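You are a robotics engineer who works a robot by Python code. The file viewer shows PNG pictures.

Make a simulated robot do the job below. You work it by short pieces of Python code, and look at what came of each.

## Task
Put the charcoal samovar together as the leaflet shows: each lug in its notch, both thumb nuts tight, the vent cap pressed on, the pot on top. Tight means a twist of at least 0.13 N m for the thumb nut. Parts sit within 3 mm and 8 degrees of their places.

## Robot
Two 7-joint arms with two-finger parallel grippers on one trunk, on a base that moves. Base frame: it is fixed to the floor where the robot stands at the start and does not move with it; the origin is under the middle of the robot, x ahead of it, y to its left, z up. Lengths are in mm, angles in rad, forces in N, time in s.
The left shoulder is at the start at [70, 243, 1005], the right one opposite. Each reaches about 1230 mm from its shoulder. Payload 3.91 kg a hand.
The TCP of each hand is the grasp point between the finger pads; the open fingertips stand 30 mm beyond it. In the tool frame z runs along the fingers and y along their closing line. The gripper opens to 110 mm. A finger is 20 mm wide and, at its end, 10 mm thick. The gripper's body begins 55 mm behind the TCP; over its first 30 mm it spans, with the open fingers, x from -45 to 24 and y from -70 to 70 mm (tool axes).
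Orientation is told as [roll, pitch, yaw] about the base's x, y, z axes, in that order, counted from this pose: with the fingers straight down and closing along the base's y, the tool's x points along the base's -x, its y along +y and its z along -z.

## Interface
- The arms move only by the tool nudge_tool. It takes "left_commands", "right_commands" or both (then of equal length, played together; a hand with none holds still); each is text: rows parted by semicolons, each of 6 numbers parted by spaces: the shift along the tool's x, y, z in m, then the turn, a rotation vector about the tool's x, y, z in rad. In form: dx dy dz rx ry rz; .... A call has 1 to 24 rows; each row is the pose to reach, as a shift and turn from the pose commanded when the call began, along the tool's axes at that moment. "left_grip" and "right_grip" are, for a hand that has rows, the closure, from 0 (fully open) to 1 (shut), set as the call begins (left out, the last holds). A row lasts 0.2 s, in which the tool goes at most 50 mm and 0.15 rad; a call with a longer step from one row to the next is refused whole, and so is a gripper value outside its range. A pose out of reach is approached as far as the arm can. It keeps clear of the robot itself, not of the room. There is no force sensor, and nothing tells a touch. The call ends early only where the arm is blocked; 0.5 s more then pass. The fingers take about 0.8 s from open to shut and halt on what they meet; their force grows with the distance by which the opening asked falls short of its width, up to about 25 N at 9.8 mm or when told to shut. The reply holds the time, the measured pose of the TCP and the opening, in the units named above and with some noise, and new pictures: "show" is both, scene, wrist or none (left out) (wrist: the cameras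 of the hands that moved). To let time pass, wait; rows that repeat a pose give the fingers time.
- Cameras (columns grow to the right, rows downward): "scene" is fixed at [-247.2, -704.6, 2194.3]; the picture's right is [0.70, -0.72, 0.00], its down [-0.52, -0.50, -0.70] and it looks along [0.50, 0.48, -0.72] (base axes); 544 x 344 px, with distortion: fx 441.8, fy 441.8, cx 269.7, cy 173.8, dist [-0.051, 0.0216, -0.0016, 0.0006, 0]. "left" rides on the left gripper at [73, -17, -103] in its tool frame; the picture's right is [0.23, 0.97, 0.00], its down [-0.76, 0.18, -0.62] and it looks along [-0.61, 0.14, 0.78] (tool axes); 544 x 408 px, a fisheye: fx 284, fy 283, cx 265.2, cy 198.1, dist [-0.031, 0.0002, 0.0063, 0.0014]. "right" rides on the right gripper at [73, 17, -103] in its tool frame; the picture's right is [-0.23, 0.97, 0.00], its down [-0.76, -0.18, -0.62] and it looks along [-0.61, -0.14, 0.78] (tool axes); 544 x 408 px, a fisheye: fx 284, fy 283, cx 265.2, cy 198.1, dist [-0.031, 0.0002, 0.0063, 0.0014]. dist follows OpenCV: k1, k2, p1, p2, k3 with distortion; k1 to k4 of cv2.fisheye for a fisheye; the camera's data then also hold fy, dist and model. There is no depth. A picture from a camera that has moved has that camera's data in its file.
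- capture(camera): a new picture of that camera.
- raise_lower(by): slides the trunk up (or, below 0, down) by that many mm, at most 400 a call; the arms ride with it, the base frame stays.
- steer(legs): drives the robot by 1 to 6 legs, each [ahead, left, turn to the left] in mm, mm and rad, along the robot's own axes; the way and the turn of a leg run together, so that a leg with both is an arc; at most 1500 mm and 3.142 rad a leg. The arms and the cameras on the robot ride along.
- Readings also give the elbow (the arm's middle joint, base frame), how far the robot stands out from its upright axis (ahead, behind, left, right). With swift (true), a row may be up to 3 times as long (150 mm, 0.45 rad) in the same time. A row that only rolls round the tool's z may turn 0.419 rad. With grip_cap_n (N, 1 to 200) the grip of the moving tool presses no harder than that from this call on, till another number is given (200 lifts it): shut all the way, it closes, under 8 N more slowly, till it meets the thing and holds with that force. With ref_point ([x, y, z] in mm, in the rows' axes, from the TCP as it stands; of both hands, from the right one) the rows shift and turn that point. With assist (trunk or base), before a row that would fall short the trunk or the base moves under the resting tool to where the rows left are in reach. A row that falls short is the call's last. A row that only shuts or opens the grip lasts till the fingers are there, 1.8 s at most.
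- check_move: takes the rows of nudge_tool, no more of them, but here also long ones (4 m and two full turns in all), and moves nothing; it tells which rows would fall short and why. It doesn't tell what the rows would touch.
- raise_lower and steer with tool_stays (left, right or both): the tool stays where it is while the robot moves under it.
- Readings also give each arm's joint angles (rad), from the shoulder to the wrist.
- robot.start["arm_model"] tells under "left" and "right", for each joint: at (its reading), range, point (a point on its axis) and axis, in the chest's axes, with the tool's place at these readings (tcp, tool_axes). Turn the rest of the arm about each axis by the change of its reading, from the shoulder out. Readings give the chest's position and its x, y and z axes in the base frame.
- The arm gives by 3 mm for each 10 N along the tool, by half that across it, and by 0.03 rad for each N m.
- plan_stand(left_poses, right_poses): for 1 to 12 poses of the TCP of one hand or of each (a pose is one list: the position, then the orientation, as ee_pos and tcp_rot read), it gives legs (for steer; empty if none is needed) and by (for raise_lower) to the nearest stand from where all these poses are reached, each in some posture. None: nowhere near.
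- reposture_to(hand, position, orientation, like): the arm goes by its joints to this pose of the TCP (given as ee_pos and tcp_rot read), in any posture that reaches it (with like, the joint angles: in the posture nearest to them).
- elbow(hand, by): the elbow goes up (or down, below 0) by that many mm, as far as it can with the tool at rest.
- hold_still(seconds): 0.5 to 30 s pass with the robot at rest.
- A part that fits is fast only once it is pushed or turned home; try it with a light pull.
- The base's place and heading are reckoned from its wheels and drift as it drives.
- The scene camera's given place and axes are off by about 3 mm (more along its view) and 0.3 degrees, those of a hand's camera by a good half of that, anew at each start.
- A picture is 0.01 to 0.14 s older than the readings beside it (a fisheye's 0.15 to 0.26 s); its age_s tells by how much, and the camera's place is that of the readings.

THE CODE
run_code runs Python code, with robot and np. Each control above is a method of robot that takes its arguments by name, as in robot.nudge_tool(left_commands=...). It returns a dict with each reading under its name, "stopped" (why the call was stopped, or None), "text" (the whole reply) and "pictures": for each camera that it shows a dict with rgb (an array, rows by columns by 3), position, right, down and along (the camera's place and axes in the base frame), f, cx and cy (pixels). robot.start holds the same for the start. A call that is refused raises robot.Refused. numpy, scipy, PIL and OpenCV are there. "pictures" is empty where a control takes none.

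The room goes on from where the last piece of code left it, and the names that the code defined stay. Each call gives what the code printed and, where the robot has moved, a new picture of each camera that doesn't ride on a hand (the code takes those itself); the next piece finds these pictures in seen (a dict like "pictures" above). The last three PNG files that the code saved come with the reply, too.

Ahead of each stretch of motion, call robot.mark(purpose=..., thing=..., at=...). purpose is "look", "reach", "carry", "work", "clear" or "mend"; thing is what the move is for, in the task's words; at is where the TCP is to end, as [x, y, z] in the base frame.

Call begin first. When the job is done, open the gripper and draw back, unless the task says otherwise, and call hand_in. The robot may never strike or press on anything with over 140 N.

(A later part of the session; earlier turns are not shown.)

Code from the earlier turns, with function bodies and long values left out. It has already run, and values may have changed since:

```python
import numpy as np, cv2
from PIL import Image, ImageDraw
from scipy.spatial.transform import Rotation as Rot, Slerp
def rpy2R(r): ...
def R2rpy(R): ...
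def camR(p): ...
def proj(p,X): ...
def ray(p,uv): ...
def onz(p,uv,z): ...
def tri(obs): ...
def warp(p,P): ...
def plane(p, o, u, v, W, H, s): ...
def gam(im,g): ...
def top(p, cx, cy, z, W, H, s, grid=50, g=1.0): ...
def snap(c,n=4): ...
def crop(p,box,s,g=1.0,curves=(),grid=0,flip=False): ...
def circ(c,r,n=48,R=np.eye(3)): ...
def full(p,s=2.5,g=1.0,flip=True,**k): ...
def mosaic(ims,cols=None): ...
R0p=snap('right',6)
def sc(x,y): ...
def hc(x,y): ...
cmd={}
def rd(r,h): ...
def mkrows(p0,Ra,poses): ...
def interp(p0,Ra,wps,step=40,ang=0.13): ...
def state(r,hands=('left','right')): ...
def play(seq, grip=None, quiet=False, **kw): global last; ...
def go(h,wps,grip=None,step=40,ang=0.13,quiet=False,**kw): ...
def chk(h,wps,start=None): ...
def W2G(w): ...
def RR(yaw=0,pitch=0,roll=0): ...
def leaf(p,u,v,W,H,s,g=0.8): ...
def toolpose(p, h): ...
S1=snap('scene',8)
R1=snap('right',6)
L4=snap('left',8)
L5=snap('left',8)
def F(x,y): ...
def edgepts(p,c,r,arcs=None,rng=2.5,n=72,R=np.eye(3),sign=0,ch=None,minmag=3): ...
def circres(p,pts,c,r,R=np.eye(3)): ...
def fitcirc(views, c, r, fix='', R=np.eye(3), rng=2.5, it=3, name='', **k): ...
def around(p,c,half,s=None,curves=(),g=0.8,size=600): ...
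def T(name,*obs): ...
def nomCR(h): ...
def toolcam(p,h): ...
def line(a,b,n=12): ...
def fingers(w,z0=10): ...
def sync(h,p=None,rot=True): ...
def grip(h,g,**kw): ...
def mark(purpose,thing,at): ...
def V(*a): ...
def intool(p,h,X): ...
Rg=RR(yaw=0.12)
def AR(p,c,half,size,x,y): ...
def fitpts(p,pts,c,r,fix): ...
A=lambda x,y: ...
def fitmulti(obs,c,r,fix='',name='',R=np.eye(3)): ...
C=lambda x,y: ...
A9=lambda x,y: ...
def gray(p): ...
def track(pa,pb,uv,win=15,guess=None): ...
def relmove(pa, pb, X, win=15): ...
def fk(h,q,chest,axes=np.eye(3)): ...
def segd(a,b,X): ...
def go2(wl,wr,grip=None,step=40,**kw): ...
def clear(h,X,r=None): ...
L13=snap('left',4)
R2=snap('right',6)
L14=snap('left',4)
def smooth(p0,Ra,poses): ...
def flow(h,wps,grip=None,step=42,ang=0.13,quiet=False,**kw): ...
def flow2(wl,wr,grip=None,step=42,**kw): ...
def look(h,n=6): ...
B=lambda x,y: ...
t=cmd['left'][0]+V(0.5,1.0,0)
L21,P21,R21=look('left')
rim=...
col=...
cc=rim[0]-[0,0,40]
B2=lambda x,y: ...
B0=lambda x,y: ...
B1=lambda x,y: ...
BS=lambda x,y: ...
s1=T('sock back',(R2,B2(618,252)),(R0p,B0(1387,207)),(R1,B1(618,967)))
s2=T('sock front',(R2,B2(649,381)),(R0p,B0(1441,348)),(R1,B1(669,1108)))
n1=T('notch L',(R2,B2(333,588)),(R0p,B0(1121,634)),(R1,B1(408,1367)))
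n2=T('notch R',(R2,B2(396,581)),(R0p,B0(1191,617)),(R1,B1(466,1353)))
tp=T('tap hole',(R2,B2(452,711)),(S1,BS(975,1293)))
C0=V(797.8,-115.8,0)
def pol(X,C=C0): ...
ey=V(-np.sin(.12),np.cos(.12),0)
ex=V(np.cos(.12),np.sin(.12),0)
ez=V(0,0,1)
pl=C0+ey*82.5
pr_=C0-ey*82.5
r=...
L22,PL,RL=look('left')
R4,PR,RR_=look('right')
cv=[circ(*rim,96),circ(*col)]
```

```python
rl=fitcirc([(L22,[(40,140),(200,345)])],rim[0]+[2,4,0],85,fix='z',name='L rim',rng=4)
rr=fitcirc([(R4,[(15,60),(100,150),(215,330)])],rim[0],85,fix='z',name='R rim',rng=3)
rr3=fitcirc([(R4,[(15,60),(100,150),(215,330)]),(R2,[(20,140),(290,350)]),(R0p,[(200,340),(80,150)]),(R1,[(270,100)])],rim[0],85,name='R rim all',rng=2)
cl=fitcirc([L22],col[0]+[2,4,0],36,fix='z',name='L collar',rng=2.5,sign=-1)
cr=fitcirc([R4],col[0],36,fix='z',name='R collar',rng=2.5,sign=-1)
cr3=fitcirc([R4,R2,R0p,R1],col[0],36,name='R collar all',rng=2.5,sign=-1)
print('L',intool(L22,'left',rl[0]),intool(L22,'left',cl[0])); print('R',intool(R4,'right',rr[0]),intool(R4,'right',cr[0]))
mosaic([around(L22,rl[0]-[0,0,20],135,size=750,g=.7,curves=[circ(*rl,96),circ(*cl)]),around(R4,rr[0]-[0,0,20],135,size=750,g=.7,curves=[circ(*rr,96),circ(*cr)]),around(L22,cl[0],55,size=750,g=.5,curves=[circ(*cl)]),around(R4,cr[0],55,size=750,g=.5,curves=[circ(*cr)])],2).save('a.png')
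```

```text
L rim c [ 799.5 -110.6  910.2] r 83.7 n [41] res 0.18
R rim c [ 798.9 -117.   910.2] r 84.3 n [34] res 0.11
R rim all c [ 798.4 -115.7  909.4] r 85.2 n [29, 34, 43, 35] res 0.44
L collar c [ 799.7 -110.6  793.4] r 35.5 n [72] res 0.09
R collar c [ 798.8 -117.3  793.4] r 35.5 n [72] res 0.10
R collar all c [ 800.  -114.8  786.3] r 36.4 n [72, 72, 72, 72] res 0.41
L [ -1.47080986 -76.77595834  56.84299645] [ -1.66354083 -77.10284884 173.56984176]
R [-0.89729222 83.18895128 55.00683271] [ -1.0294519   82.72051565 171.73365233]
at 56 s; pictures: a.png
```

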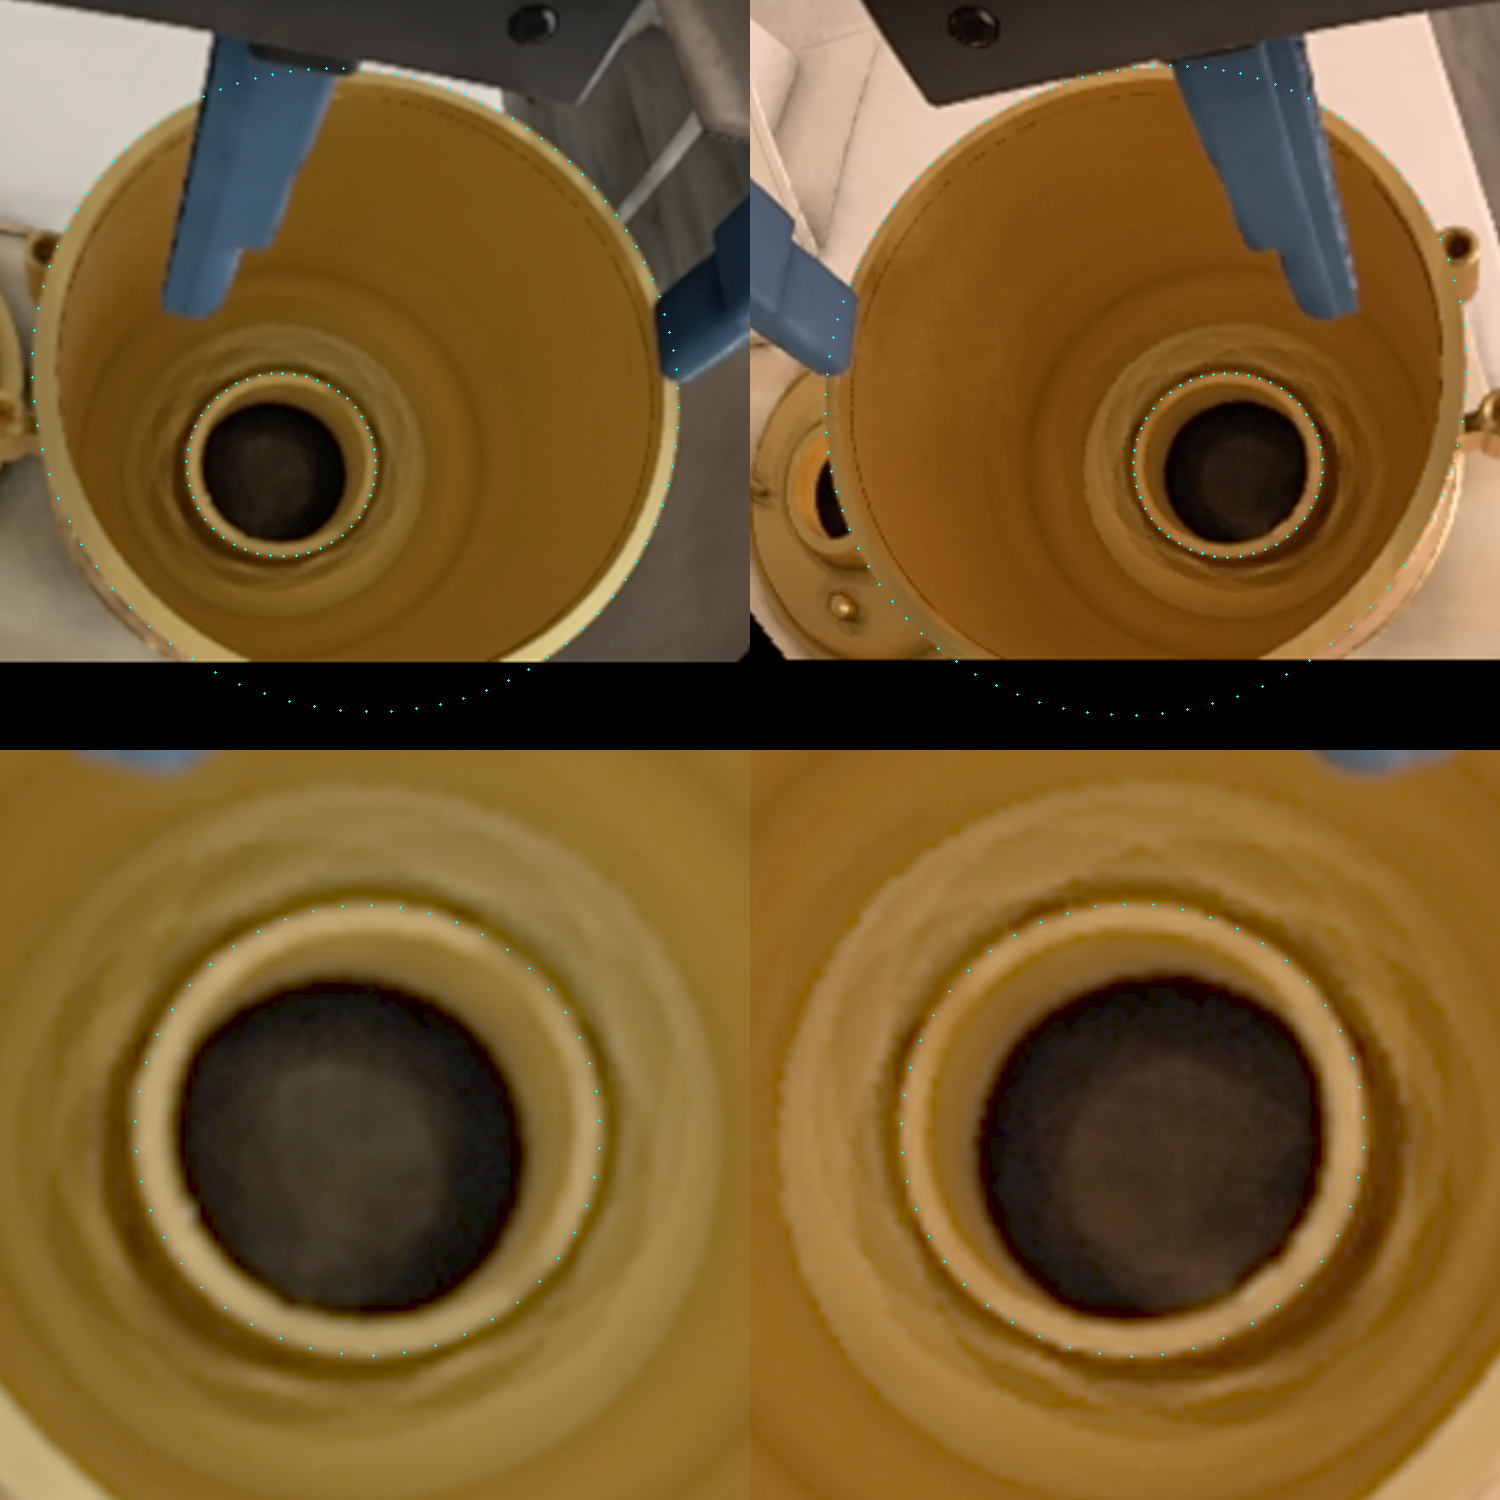

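```python
def wf(P,R,w): 
    out=[]
    for s in (-1,1):
        y2=s*(w/2+10); y=s*w/2
        out+=[line([10,y2,30],[-10,y2,30]),line([10,y2,30],[10,y2,3]),line([-10,y2,30],[-10,y2,3]),line([10,y2,30],[10,y,30],6),line([10,y,30],[10,y,3])]
    return [P+c@R.T for c in out]
mosaic([around(L22,PR+RR_@V(0,30,20),40,size=720,g=.5,curves=wf(PR,RR_,39.7)),around(R4,PL+RL@V(0,-30,20),40,size=720,g=.5,curves=wf(PL,RL,39.8))]).save('a.png')
Q=lambda x,y:F(x,y)
T('lid vent',(L22,F(415,857)),(R4,F(149,973)),(R2,F(227,887)),(L5,F(972,541)))
T('lid vent L',(L22,F(415,857)),(L5,F(972,541)),(L4,F(1145,616)))
T('lid vent R',(R4,F(149,973)),(R2,F(227,887)),(R0p,hc(1149,38)))
T('sock R front',(R4,F(744,799)),(R2,B2(649,381)),(R0p,B0(1441,348)),(R1,B1(669,1108)))
T('sock R back',(R4,F(702,649)),(R2,B2(618,252)),(R0p,B0(1387,207)),(R1,B1(618,967)))
T('sock L front',(L22,F(630,798)),(L5,AR(L5,[790,-110,840],90,750,222,955-750)),(L4,AR(L4,[790,-110,840],60,750,1022-750,1055-750)))
for z in (910,906,902):
    a=fitcirc([(L22,[(40,140),(200,345)])],[rl[0][0],rl[0][1],910.2],84,fix='z',name='L') if 0 else None
    for p,c in ((L22,rl),(R4,rr)):
        k=(p['position'][2]-z)/(p['position'][2]-c[0][2]); print(z,np.round(p['position']+(c[0]-p['position'])*k,1),round(c[1]*k,1),end=' | ')
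    print()
```

```text
lid vent [724.2  68.3 779.7] [(-0.6, -1.3), (0.7, 0.9), (0.1, 0.2), (0.3, -0.4)]
lid vent L [724.   67.8 782.3] [(-0.1, -1.1), (-1.0, 1.1), (0.8, 0.0)]
lid vent R [723.3  68.5 778.6] [(0.3, 0.1), (-0.1, -0.4), (-0.1, 0.4)]
sock R front [ 783.8 -208.8  885.4] [(0.9, -1.5), (0.3, 0.9), (0.1, -0.5), (-0.6, 0.4)]
sock R back [ 833.6 -203.3  881.2] [(0.9, -0.4), (-0.3, 0.2), (0.2, 0.1), (-0.4, -0.0)]
sock L front [766.2 -22.7 875.7] [(0.5, 1.2), (-0.6, -0.4), (0.0, -0.3)]
910 [ 799.6 -110.6  910. ] 83.8 | 910 [ 798.9 -116.9  910. ] 84.3 | 
906 [ 801.6 -111.9  906. ] 85.9 | 906 [ 800.6 -115.   906. ] 86.5 | 
902 [ 803.7 -113.1  902. ] 88.0 | 902 [ 802.3 -113.1  902. ] 88.6 |
at 56 s; pictures: a.png
```

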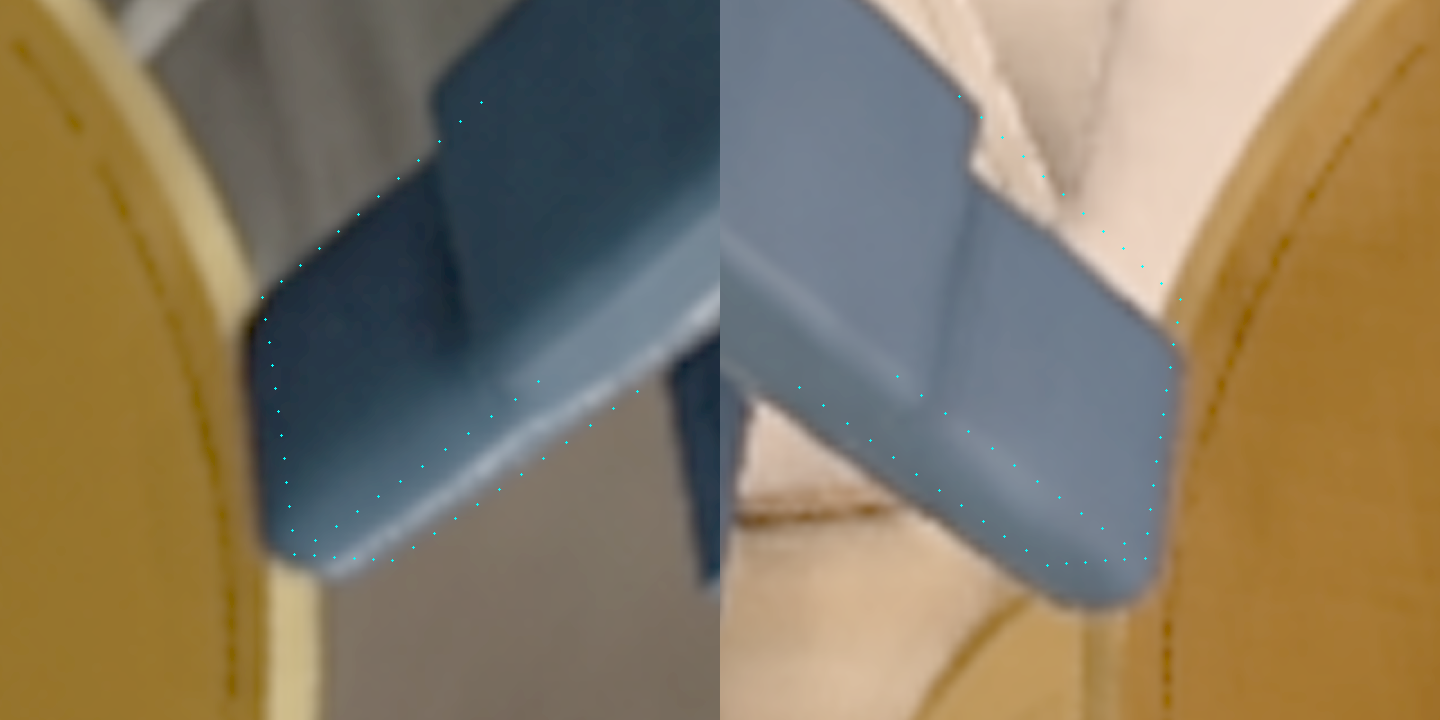

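```python
tl=cmd['left'][0]+ey*4.3+ex*3.3; tr=cmd['right'][0]+ey*1.5+ex*3.3
def Z(p,z): return V(p[0],p[1],z)
mark('reach','body',Z(tl,898))
flow2([(Z(tl,945),Rg,20),(Z(tl,897),Rg,16)],[(Z(tr,945),Rg,20),(Z(tr,899),Rg,16)],grip={'left':W2G(26),'right':W2G(26)})
L23,PL,RL=look('left'); R5,PR,RR_=look('right'); print(PL,PR)
cv=[circ([801.5,-113,905],86.3,96)]
mosaic([full(L23,s=1.4,g=.7,curves=cv),full(R5,s=1.4,g=.7,curves=cv)]).save('a.png')
```

```text
left pos [789.4 -31.2 898.1] rpy [0.002 0.001 0.119] w 26.1 | dev [-1.3 -2.   1.1] [ 0.002  0.001 -0.001] | q [ 1.08  0.37 -1.38  1.52  1.11 -1.54  1.24] elb [ 530.  404. 1127.]
right pos [ 809.1 -198.7  898.2] rpy [0.004 0.003 0.118] w 25.9 | dev [-1.7 -2.9 -0.8] [ 0.004  0.003 -0.002] | q [ 1.11  0.7  -1.41  1.61 -1.93  1.44 -2.36] elb [ 465. -562. 1174.]
t 58.2 chest [15.1, -1.7, 1362.2] stopped None
[790.53236845 -31.54594547 897.79256527] [ 811.14964645 -198.18752256  898.56442123]
at 58 s; pictures: scene, a.png
```

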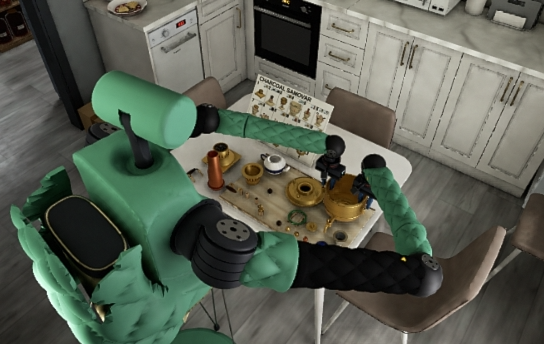

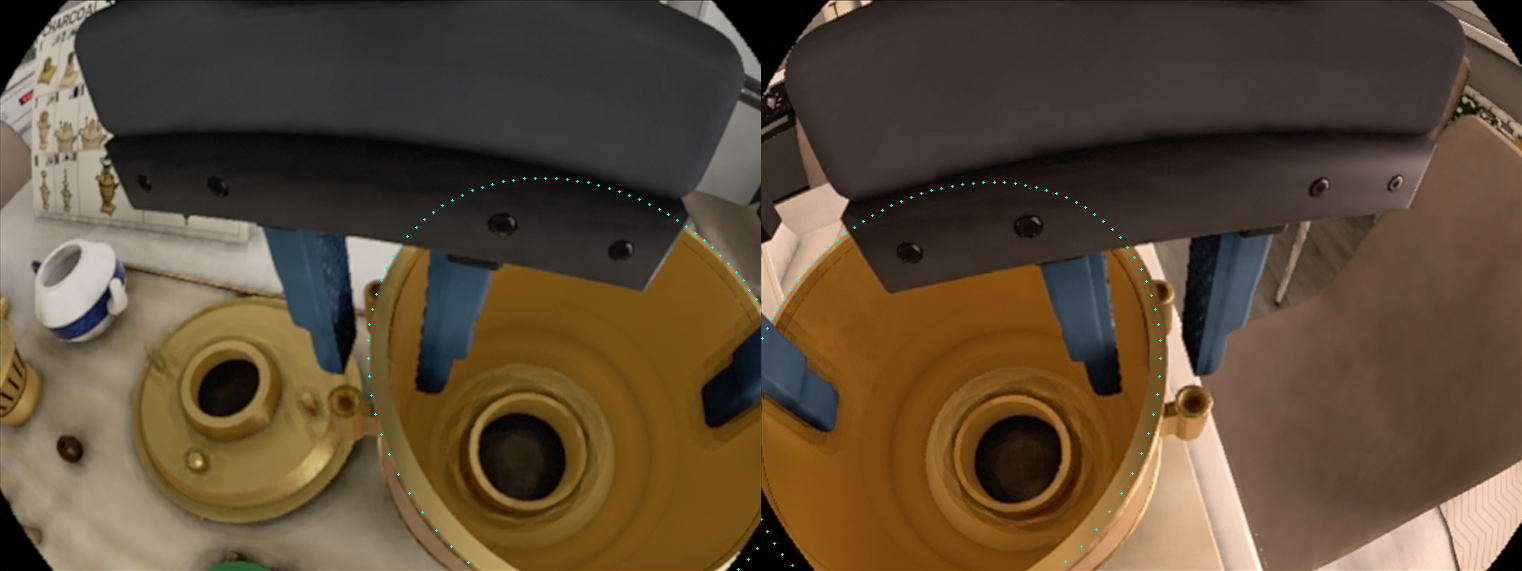

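```python
aL=[(20,130),(255,290)]; aR=[(230,340),(70,110)]
a=fitcirc([(L22,[(40,140),(200,345)]),(L23,[(65,150),(285,310)])],[801.5,-113,905],86.3,name='L both',rng=3)
b=fitcirc([(R4,[(15,60),(100,150),(215,330)]),(R5,[(225,310),(65,90)])],[801.5,-114,905],86.3,name='R both',rng=3)
a2=fitcirc([(L23,[(65,150),(285,310)])],a[0],86.3,fix='r',name='L23',rng=2.5)
b2=fitcirc([(R5,[(225,310),(65,90)])],b[0],86.3,fix='r',name='R5',rng=2.5)
print(intool(L23,'left',a2[0]),intool(R5,'right',b2[0]))
cl=fitcirc([L22,L23],[801.5,-113,785],36.5,name='L collar',rng=3,sign=-1); cr=fitcirc([R4,R5],[801.5,-113,785],36.5,name='R collar',rng=3,sign=-1)
cl1=fitcirc([L23],cl[0],36.5,fix='r',name='L collar',rng=3,sign=-1); cr1=fitcirc([R5],cr[0],36.5,fix='r',name='R collar',rng=3,sign=-1)
print(intool(L23,'left',cl1[0]),intool(R5,'right',cr1[0]))
ims=[]
for p,h in ((L23,'left'),(R5,'right')):
    q=toolcam(p,h); im=Image.fromarray(gam(plane(q,[0,0,-7],[0,-1,0],[1,0,0],70,110,8),.6)); d=ImageDraw.Draw(im)
    for y in range(-30,31,5): d.text(((35-y)*8-6,2),str(y),fill=(0,255,255)); d.line([(35-y)*8,430,(35-y)*8,450],fill=(0,255,255))
    ims.append(im)
mosaic(ims).save('a.png')
```

```text
L both c [ 809.  -116.5  891.4] r 93.6 n [41, 8] res 0.18
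R both c [ 801.1 -114.7  905.4] r 86.7 n [34, 18] res 0.17
L23 c [ 808.  -117.3  891.1] r 86.3 n [15] res 0.11
R5 c [ 801.2 -114.9  905.7] r 86.3 n [17] res 0.11
[ -7.32584446 -87.21064894   6.35113795] [ 6.22022356e-02  8.38689221e+01 -6.95302929e+00]
L collar c [ 800.8 -112.6  787.2] r 36.2 n [72, 72] res 0.41
R collar c [ 800.4 -115.7  787.5] r 36.2 n [72, 72] res 0.10
L collar c [ 801.3 -113.5  785. ] r 36.5 n [72] res 0.10
R collar c [ 801.2 -115.   785.3] r 36.5 n [72] res 0.10
[ -1.34964169 -83.01750383 112.49637947] [ -0.34603599  83.53288516 113.51256628]
at 58 s; pictures: a.png
```

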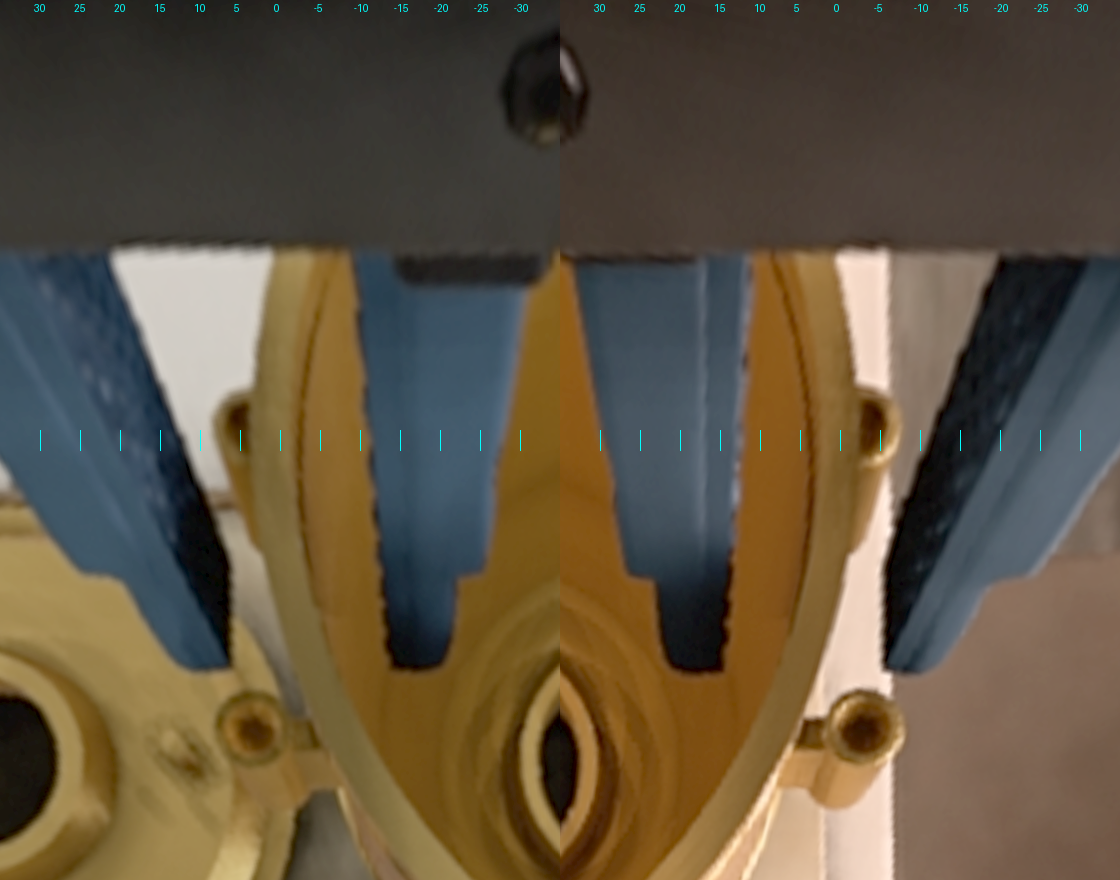

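```python
def both(wps,step=30,sm=True,**kw):
    # wps: list of (shift of the held thing's centre, step); rigid shift of both hands
    seq={}
    for h in ('left','right'):
        p0,R=cmd[h]; ps=interp(p0,R,[(p0+np.asarray(w[0],float),R,w[1]) for w in wps]); seq[h]=smooth(p0,R,ps) if sm else ps
    return play(seq,**kw)
d=V(662-801,488.5+114,105)
r=robot.check_move(**{h+'_commands':mkrows(*cmd[h],[(cmd[h][0]+V(0,0,125),Rg),(cmd[h][0]+V(-56,569,125),Rg),(cmd[h][0]+d,Rg),(cmd[h][0]+d-[0,0,45],Rg)]) for h in cmd}); print(r['text'])
play({h:[cmd[h]] for h in cmd},{'left':1,'right':1})
mark('carry','body',cmd['right'][0]+d)
both([(V(0,0,8),4),(V(0,0,40),12)],sm=False)
L24,PL,RL=look('left'); R6,PR,RR_=look('right')
cl1=fitcirc([L24],cl1[0]+[0,0,40],36.5,fix='r',name='L collar',rng=3,sign=-1); cr1=fitcirc([R6],cr1[0]+[0,0,40],36.5,fix='r',name='R collar',rng=3,sign=-1)
print(intool(L24,'left',cl1[0]),intool(R6,'right',cr1[0]))
mosaic([full(L24,s=1.4,g=.7),full(R6,s=1.4,g=.7)]).save('a.png')
```

```text
every row is in reach
left pos [787.7 -32.6 899.1] rpy [-0.009 -0.004  0.127] w 6.9 | dev [-3.  -3.4  2.1] [-0.008 -0.005  0.007] | q [ 1.08  0.37 -1.38  1.53  1.1  -1.54  1.24] elb [ 532.  406. 1124.]
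right pos [ 808.7 -195.7  898. ] rpy [ 0.004 -0.003  0.118] w 7.2 | dev [-2.1  0.1 -1. ] [ 0.004 -0.003 -0.002] | q [ 1.11  0.7  -1.41  1.61 -1.94  1.44 -2.35] elb [ 465. -562. 1174.]
t 59.0 chest [15.3, -1.6, 1362.2] stopped None
left pos [790.  -31.9 934.8] rpy [-0.012 -0.001  0.125] w 7.0 | dev [-0.7 -2.7 -2.2] [-0.012 -0.002  0.005] | q [ 1.1   0.38 -1.35  1.57  1.13 -1.58  1.26] elb [ 536.  411. 1138.]
right pos [ 808.1 -194.6  937.1] rpy [-0.002 -0.004  0.114] w 7.2 | dev [-2.7  1.2 -1.9] [-0.002 -0.004 -0.006] | q [ 1.14  0.71 -1.4   1.65 -1.91  1.48 -2.33] elb [ 467. -569. 1190.]
t 60.4 chest [15.5, -2.1, 1362.8] stopped None
L collar c [ 801.6 -113.5  823.6] r 36.5 n [72] res 0.10
R collar c [ 800.1 -113.5  821.4] r 36.5 n [72] res 0.10
[ 8.65284524e-02 -8.09297386e+01  1.12758769e+02] [  0.61705221  81.07348109 113.23540127]
at 60 s; pictures: scene, a.png
```

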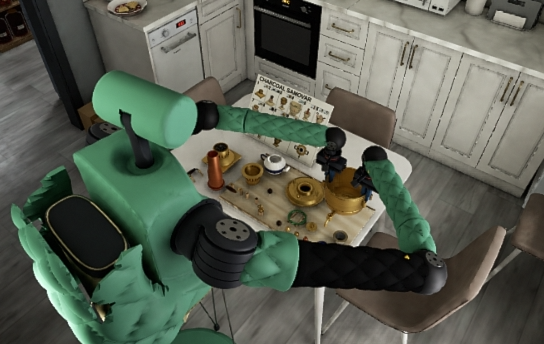

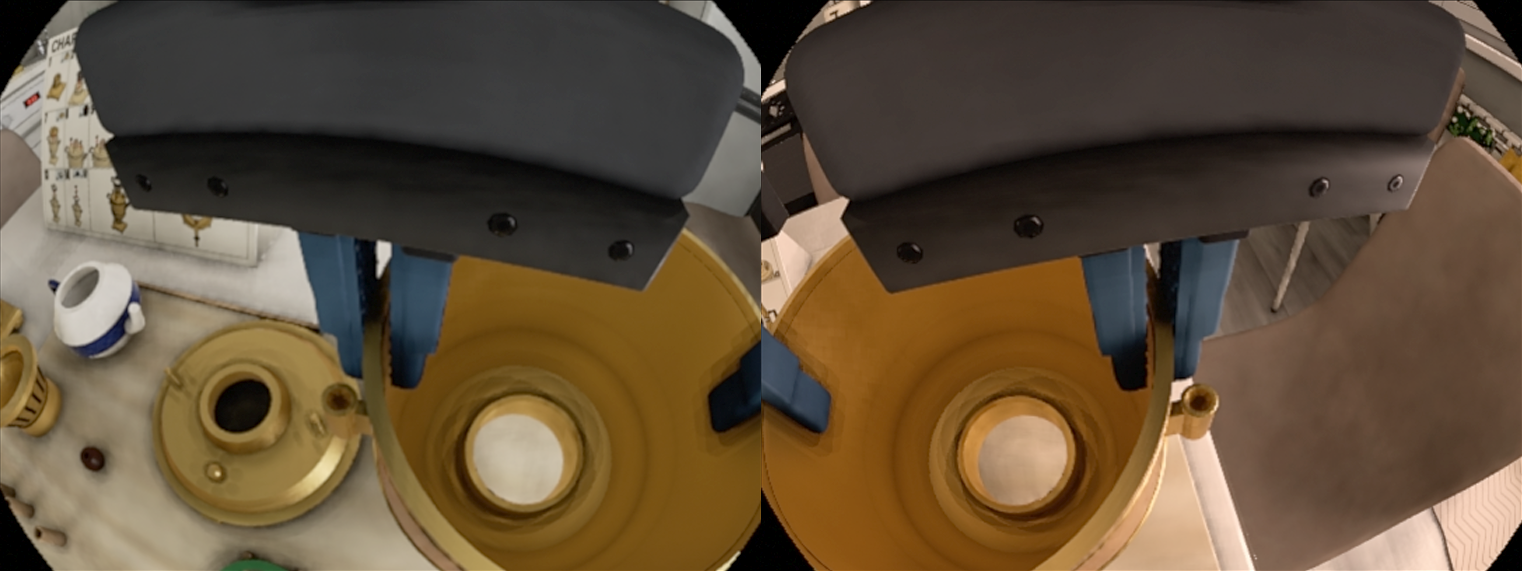

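```python
c_now=V(800.8,-113.5,795)
wp=[(V(800,-70,880)-c_now,22),(V(778,250,885)-c_now,34),(V(745,455,885)-c_now,34),(V(662,488.3,868)-c_now,22)]
both(wp)
L25,PL,RL=look('left'); R7,PR,RR_=look('right')
cl1=fitcirc([L25],PL+RL@V(0,-81,112.8),36.5,fix='r',name='L collar',rng=3,sign=-1); cr1=fitcirc([R7],PR+RR_@V(0.6,81,113.2),36.5,fix='r',name='R collar',rng=3,sign=-1)
print(intool(L25,'left',cl1[0]),intool(R7,'right',cr1[0]))
mosaic([full(L25,s=1.4,g=.7),full(R7,s=1.4,g=.7),around(L25,cl1[0],45,size=760,g=.6,curves=[circ(*cl1)]),around(R7,cr1[0],45,size=760,g=.6,curves=[circ(*cr1)])],2).save('a.png')
```

```text
left pos [ 648.8  571.5 1008.3] rpy [-0.011 -0.001  0.132] w 7.0 | dev [-3.1 -1.1 -1.7] [-0.011 -0.002  0.012] | q [ 1.    1.39 -1.23  1.89  1.4  -1.38  0.64] elb [ 191.  769. 1303.]
right pos [ 669.8  408.2 1011.2] rpy [0.003 0.001 0.116] w 7.1 | dev [-2.2  2.2 -0.8] [ 0.003  0.001 -0.004] | q [ 1.23 -0.21 -1.47  1.26 -1.95  1.62 -1.82] elb [ 562.  -92. 1194.]
t 66.7 chest [12.9, 10.9, 1364.8] stopped None
L collar c [660.5 489.4 897.5] r 36.5 n [72] res 0.10
R collar c [660.5 487.8 895.3] r 36.5 n [72] res 0.10
[  0.31520943 -80.94380731 112.73075092] [  1.10050379  80.72848895 114.07269012]
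at 67 s; pictures: scene, a.png
```

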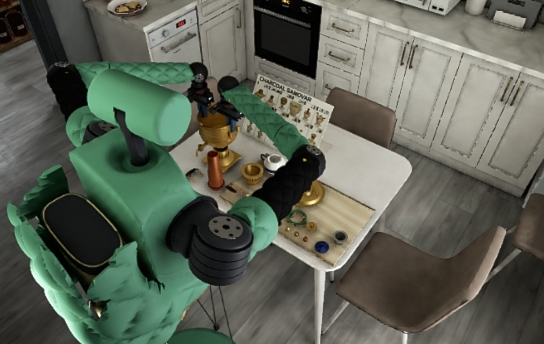

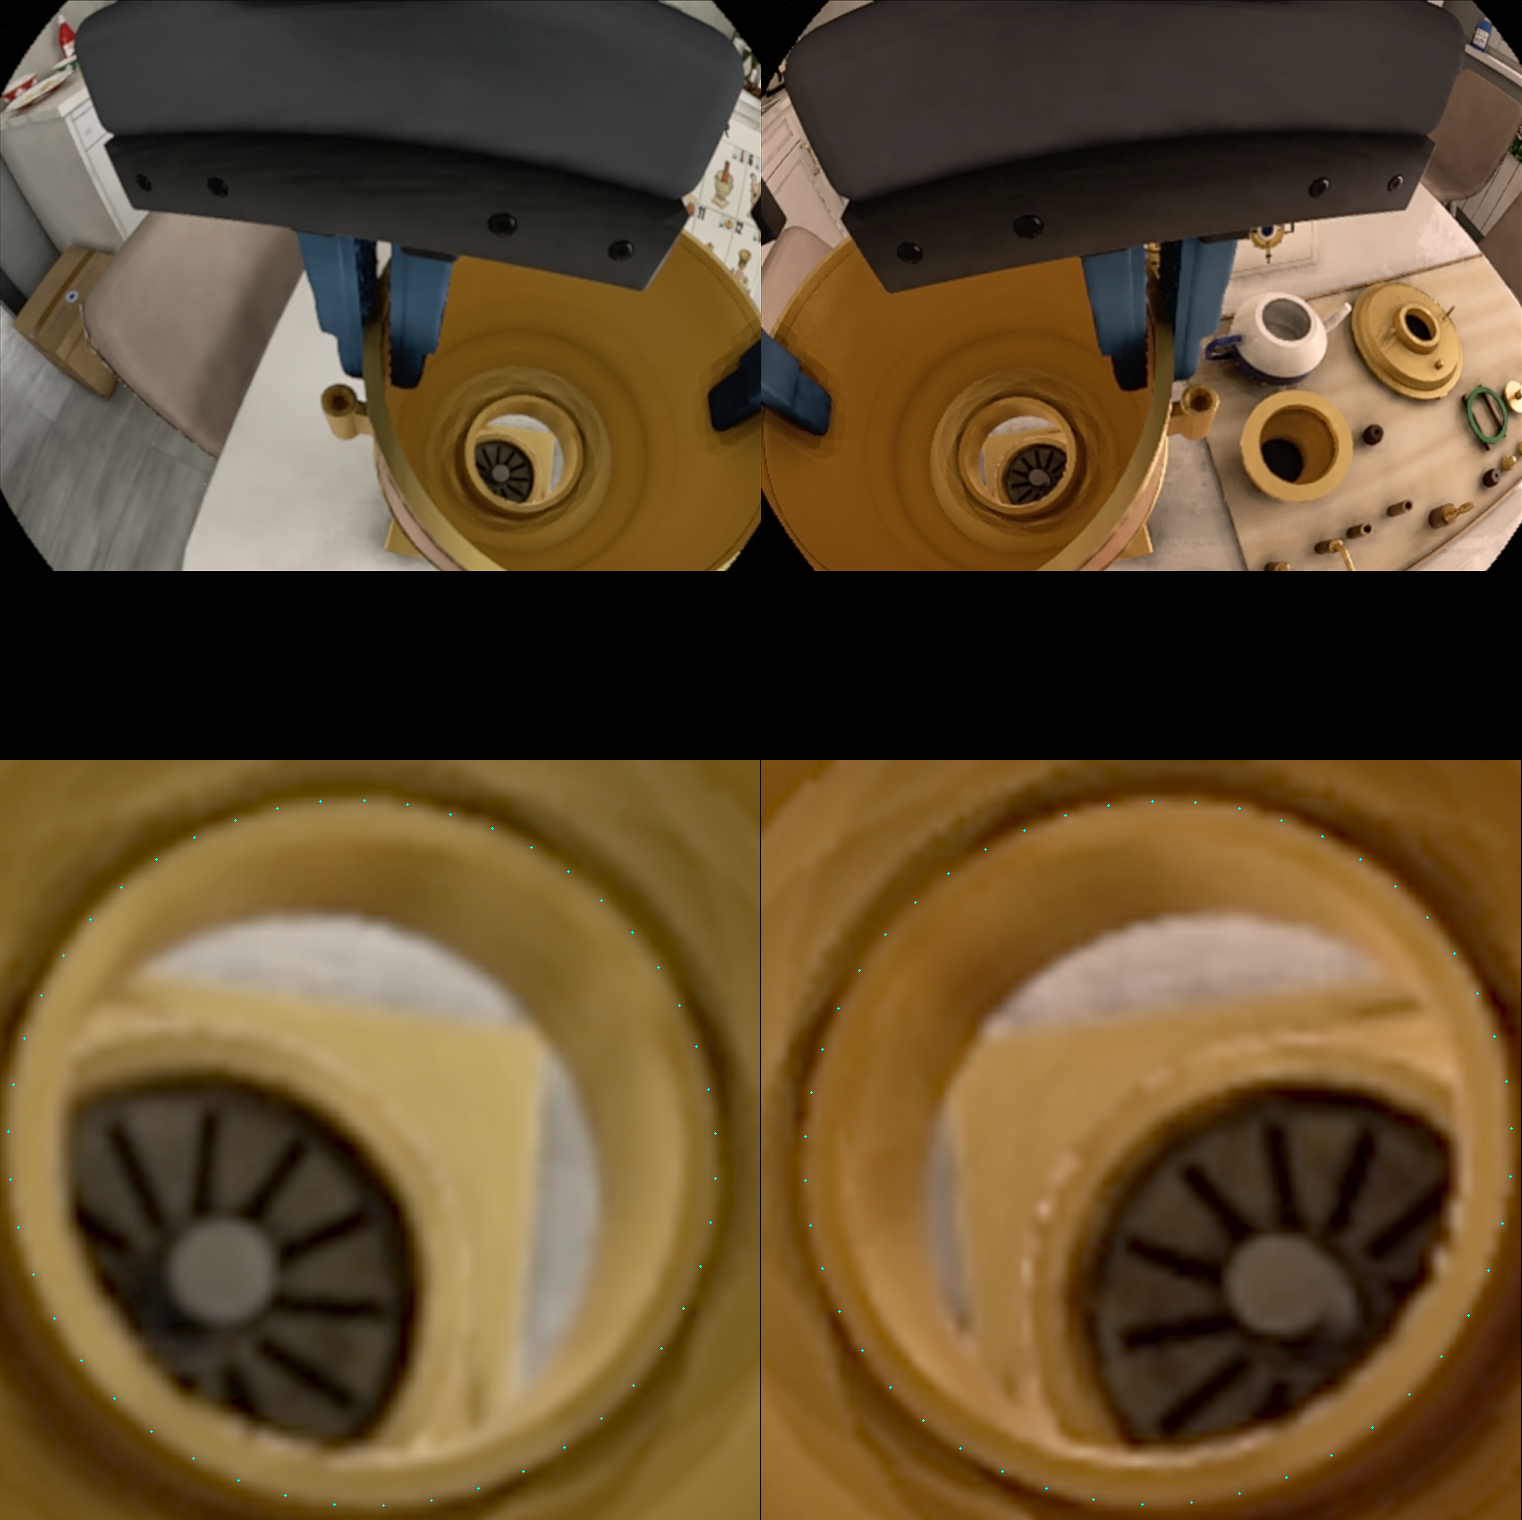

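```python
def bodyfit(Lp,Rp,pL,pR):
    PL,RL=toolpose(Lp,'left'); PR,RR_=toolpose(Rp,'right')
    a=fitcirc([Lp],PL+RL@V(0,-81,112.8),36.5,fix='r',name='L collar',rng=3,sign=-1); b=fitcirc([Rp],PR+RR_@V(0.6,81,113.2),36.5,fix='r',name='R collar',rng=3,sign=-1)
    cc=T('collar',(Lp,proj(Lp,a[0])),(Rp,proj(Rp,b[0])))
    a=fitcirc([Lp],onz(Lp,pL,842),6,fix='zr',name='L post',rng=2,sign=-1); b=fitcirc([Rp],onz(Rp,pR,842),6,fix='zr',name='R post',rng=2,sign=-1)
    pp=T('post',(Lp,proj(Lp,a[0])),(Rp,proj(Rp,b[0])))
    print('post-collar',np.round(pp-cc,2)); return cc,pp
cc,pp_=bodyfit(L25,R7,AR(L25,cl1[0],45,760,222,1270-760),AR(R7,cr1[0],45,760,1278-760,1283-760))
# grate post against the neck in L21
a=fitcirc([L21],[662,488,842],6,fix='z',name='post21',rng=3,sign=-1)
B=lambda x,y:AR(L21,[662,488,815],70,600,x,y)
b=fitmulti([(L21,[B(84,270),B(100,195),B(290,88),B(400,122),B(494,270),B(290,455),B(150,400),B(440,390)])],[662,488,833.5],34.9,'z','neck21')
mosaic([top(p,660,488,768,200,200,3.7,grid=20,g=.7) for p in (L25,R7)]+[top(p,660,488,986,240,200,3.1,grid=20,g=.7) for p in (L25,R7)],2).save('a.png')
```

```text
L collar c [660.5 489.4 897.5] r 36.5 n [72] res 0.10
R collar c [660.5 487.8 895.3] r 36.5 n [72] res 0.10
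collar [661.4 488.4 893.9] [(0.1, -0.5), (0.1, 0.5)]
L post c [660.1 489.9 842. ] r 6.0 n [72] res 0.10
R post c [657.9 488.4 842. ] r 6.0 n [65] res 0.10
post [659.6 489.3 839.6] [(0.2, -1.1), (0.3, 1.1)]
post-collar [ -1.8    0.89 -54.33]
post21 c [662.9 489.4 842. ] r 6.1 n [70] res 0.10
neck21 [661.7 489.6 833.5  34.5] [-0.2 -0.8  0.2  1.  -1.  -0.   1.3  0. ]
at 67 s; pictures: a.png
```

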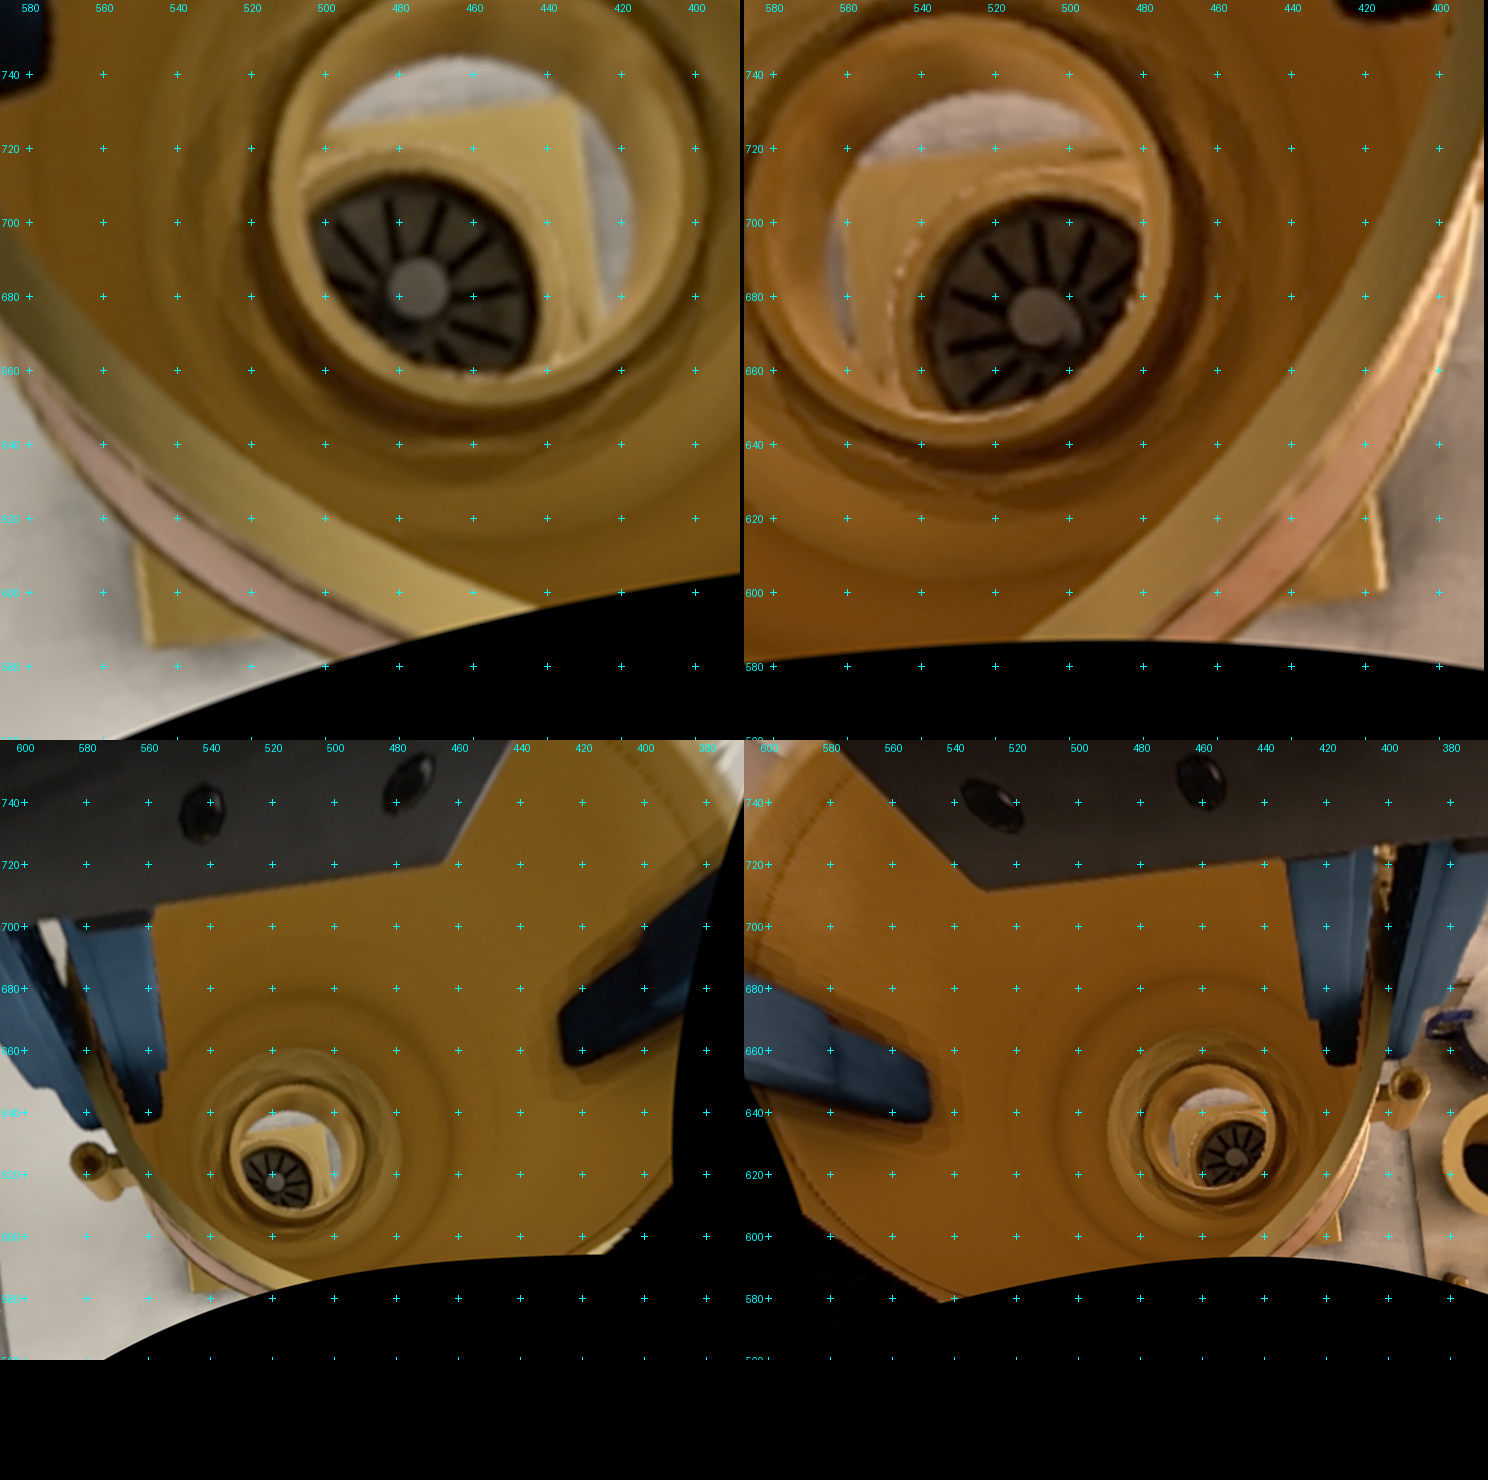

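```python
def rigid(dp,dyaw,ctr):
    Rz=Rot.from_rotvec([0,0,dyaw]).as_matrix()
    return {h:(np.asarray(ctr)+Rz@(cmd[h][0]-ctr)+dp,Rz@cmd[h][1]) for h in cmd}
g=rigid(V(-2.3,0.9,-28),-0.006,V(661,488,1000))
play({h:interp(*cmd[h],[g[h]],8) for h in g})
L26,PL,RL=look('left'); R8,PR,RR_=look('right')
cc,pp_=bodyfit(L26,R8,proj(L26,[660.1,489.9,842]),proj(R8,[657.9,488.4,842]))
mosaic([around(L26,cc,45,size=760,g=.6,curves=[circ(pp_,6)]),around(R8,cc,45,size=760,g=.6,curves=[circ(pp_,6)])],2).save('a.png')
```

```text
left pos [647.3 574.5 979.5] rpy [-0.012  0.     0.122] w 7.0 | dev [-2.8  1.  -2.5] [-0.012 -0.001  0.008] | q [ 0.97  1.38 -1.24  1.87  1.38 -1.34  0.62] elb [ 190.  766. 1297.]
right pos [666.8 408.5 980.5] rpy [ 0.002 -0.002  0.109] w 7.1 | dev [-2.4  1.7 -3.5] [ 0.002 -0.002 -0.005] | q [ 1.21 -0.22 -1.5   1.24 -1.96  1.59 -1.81] elb [ 558.  -87. 1181.]
t 68.0 chest [13.3, 11.0, 1364.8] stopped None
L collar c [658.8 490.3 868. ] r 36.5 n [72] res 0.10
R collar c [657.8 489.  866.8] r 36.5 n [72] res 0.10
collar [658.9 489.6 865.5] [(0.2, -0.9), (0.2, 0.9)]
L post c [663.2 489.3 842. ] r 6.0 n [72] res 0.10
R post c [661.7 488.  842. ] r 6.0 n [72] res 0.11
post [663.1 488.8 839.8] [(0.2, -0.9), (0.2, 0.9)]
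post-collar [  4.16  -0.86 -25.65]
at 68 s; pictures: scene, a.png
```

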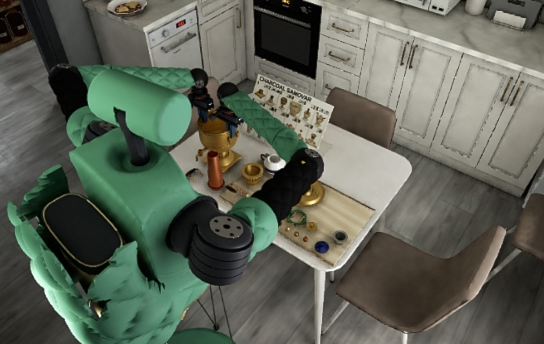

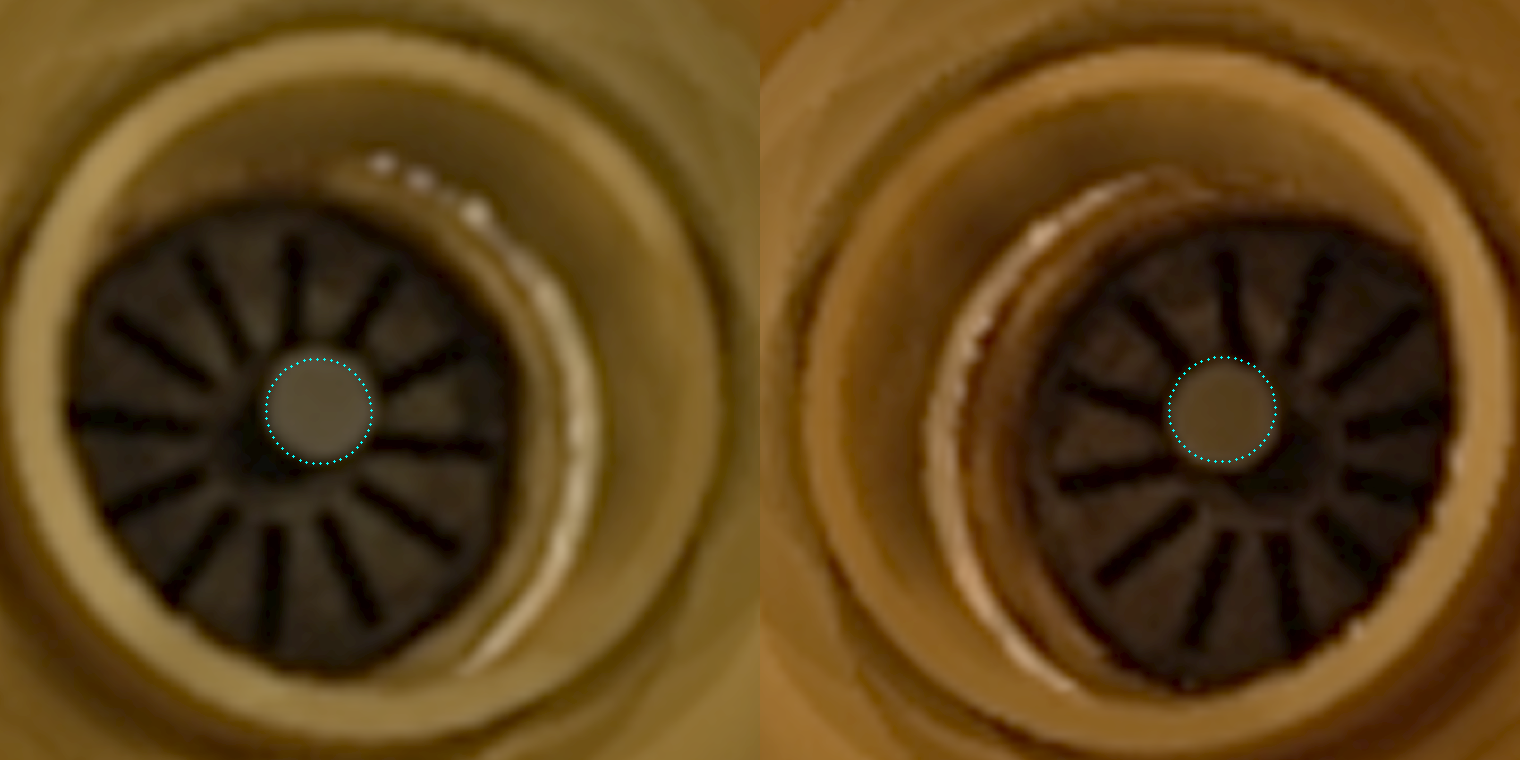

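```python
r=robot.hold_still(seconds=0.5); state(r)
L27,PL,RL=look('left'); R9,PR,RR_=look('right')
cc,pp_=bodyfit(L27,R9,proj(L26,[663.2,489.3,842]),proj(R8,[661.7,488,842]))
mosaic([top(p,660,488,768,200,200,3.7,grid=20,g=.7) for p in (L27,R9)],2).save('a.png')
```

```text
left pos [647.4 574.1 979.5] rpy [-0.012  0.     0.122] w 7.0 | dev [-2.7  0.6 -2.5] [-0.012 -0.001  0.008] | q [ 0.97  1.37 -1.24  1.87  1.38 -1.34  0.62] elb [ 190.  766. 1297.]
right pos [666.9 408.1 980.5] rpy [ 0.002 -0.002  0.109] w 7.1 | dev [-2.3  1.3 -3.5] [ 0.002 -0.002 -0.005] | q [ 1.21 -0.22 -1.5   1.24 -1.96  1.59 -1.81] elb [ 559.  -90. 1181.]
t 68.5 chest [13.3, 10.9, 1364.8] stopped None
L collar c [658.9 490.  868.1] r 36.5 n [72] res 0.10
R collar c [657.9 488.7 866.8] r 36.5 n [72] res 0.10
collar [659.1 489.3 865.4] [(0.2, -0.9), (0.2, 0.9)]
L post c [663.3 488.7 842. ] r 6.0 n [72] res 0.10
R post c [662.  487.1 842. ] r 6.0 n [72] res 0.10
post [663.5 488.1 839.3] [(0.2, -0.8), (0.2, 0.8)]
post-collar [  4.36  -1.23 -26.05]
at 68 s; pictures: scene, a.png
```

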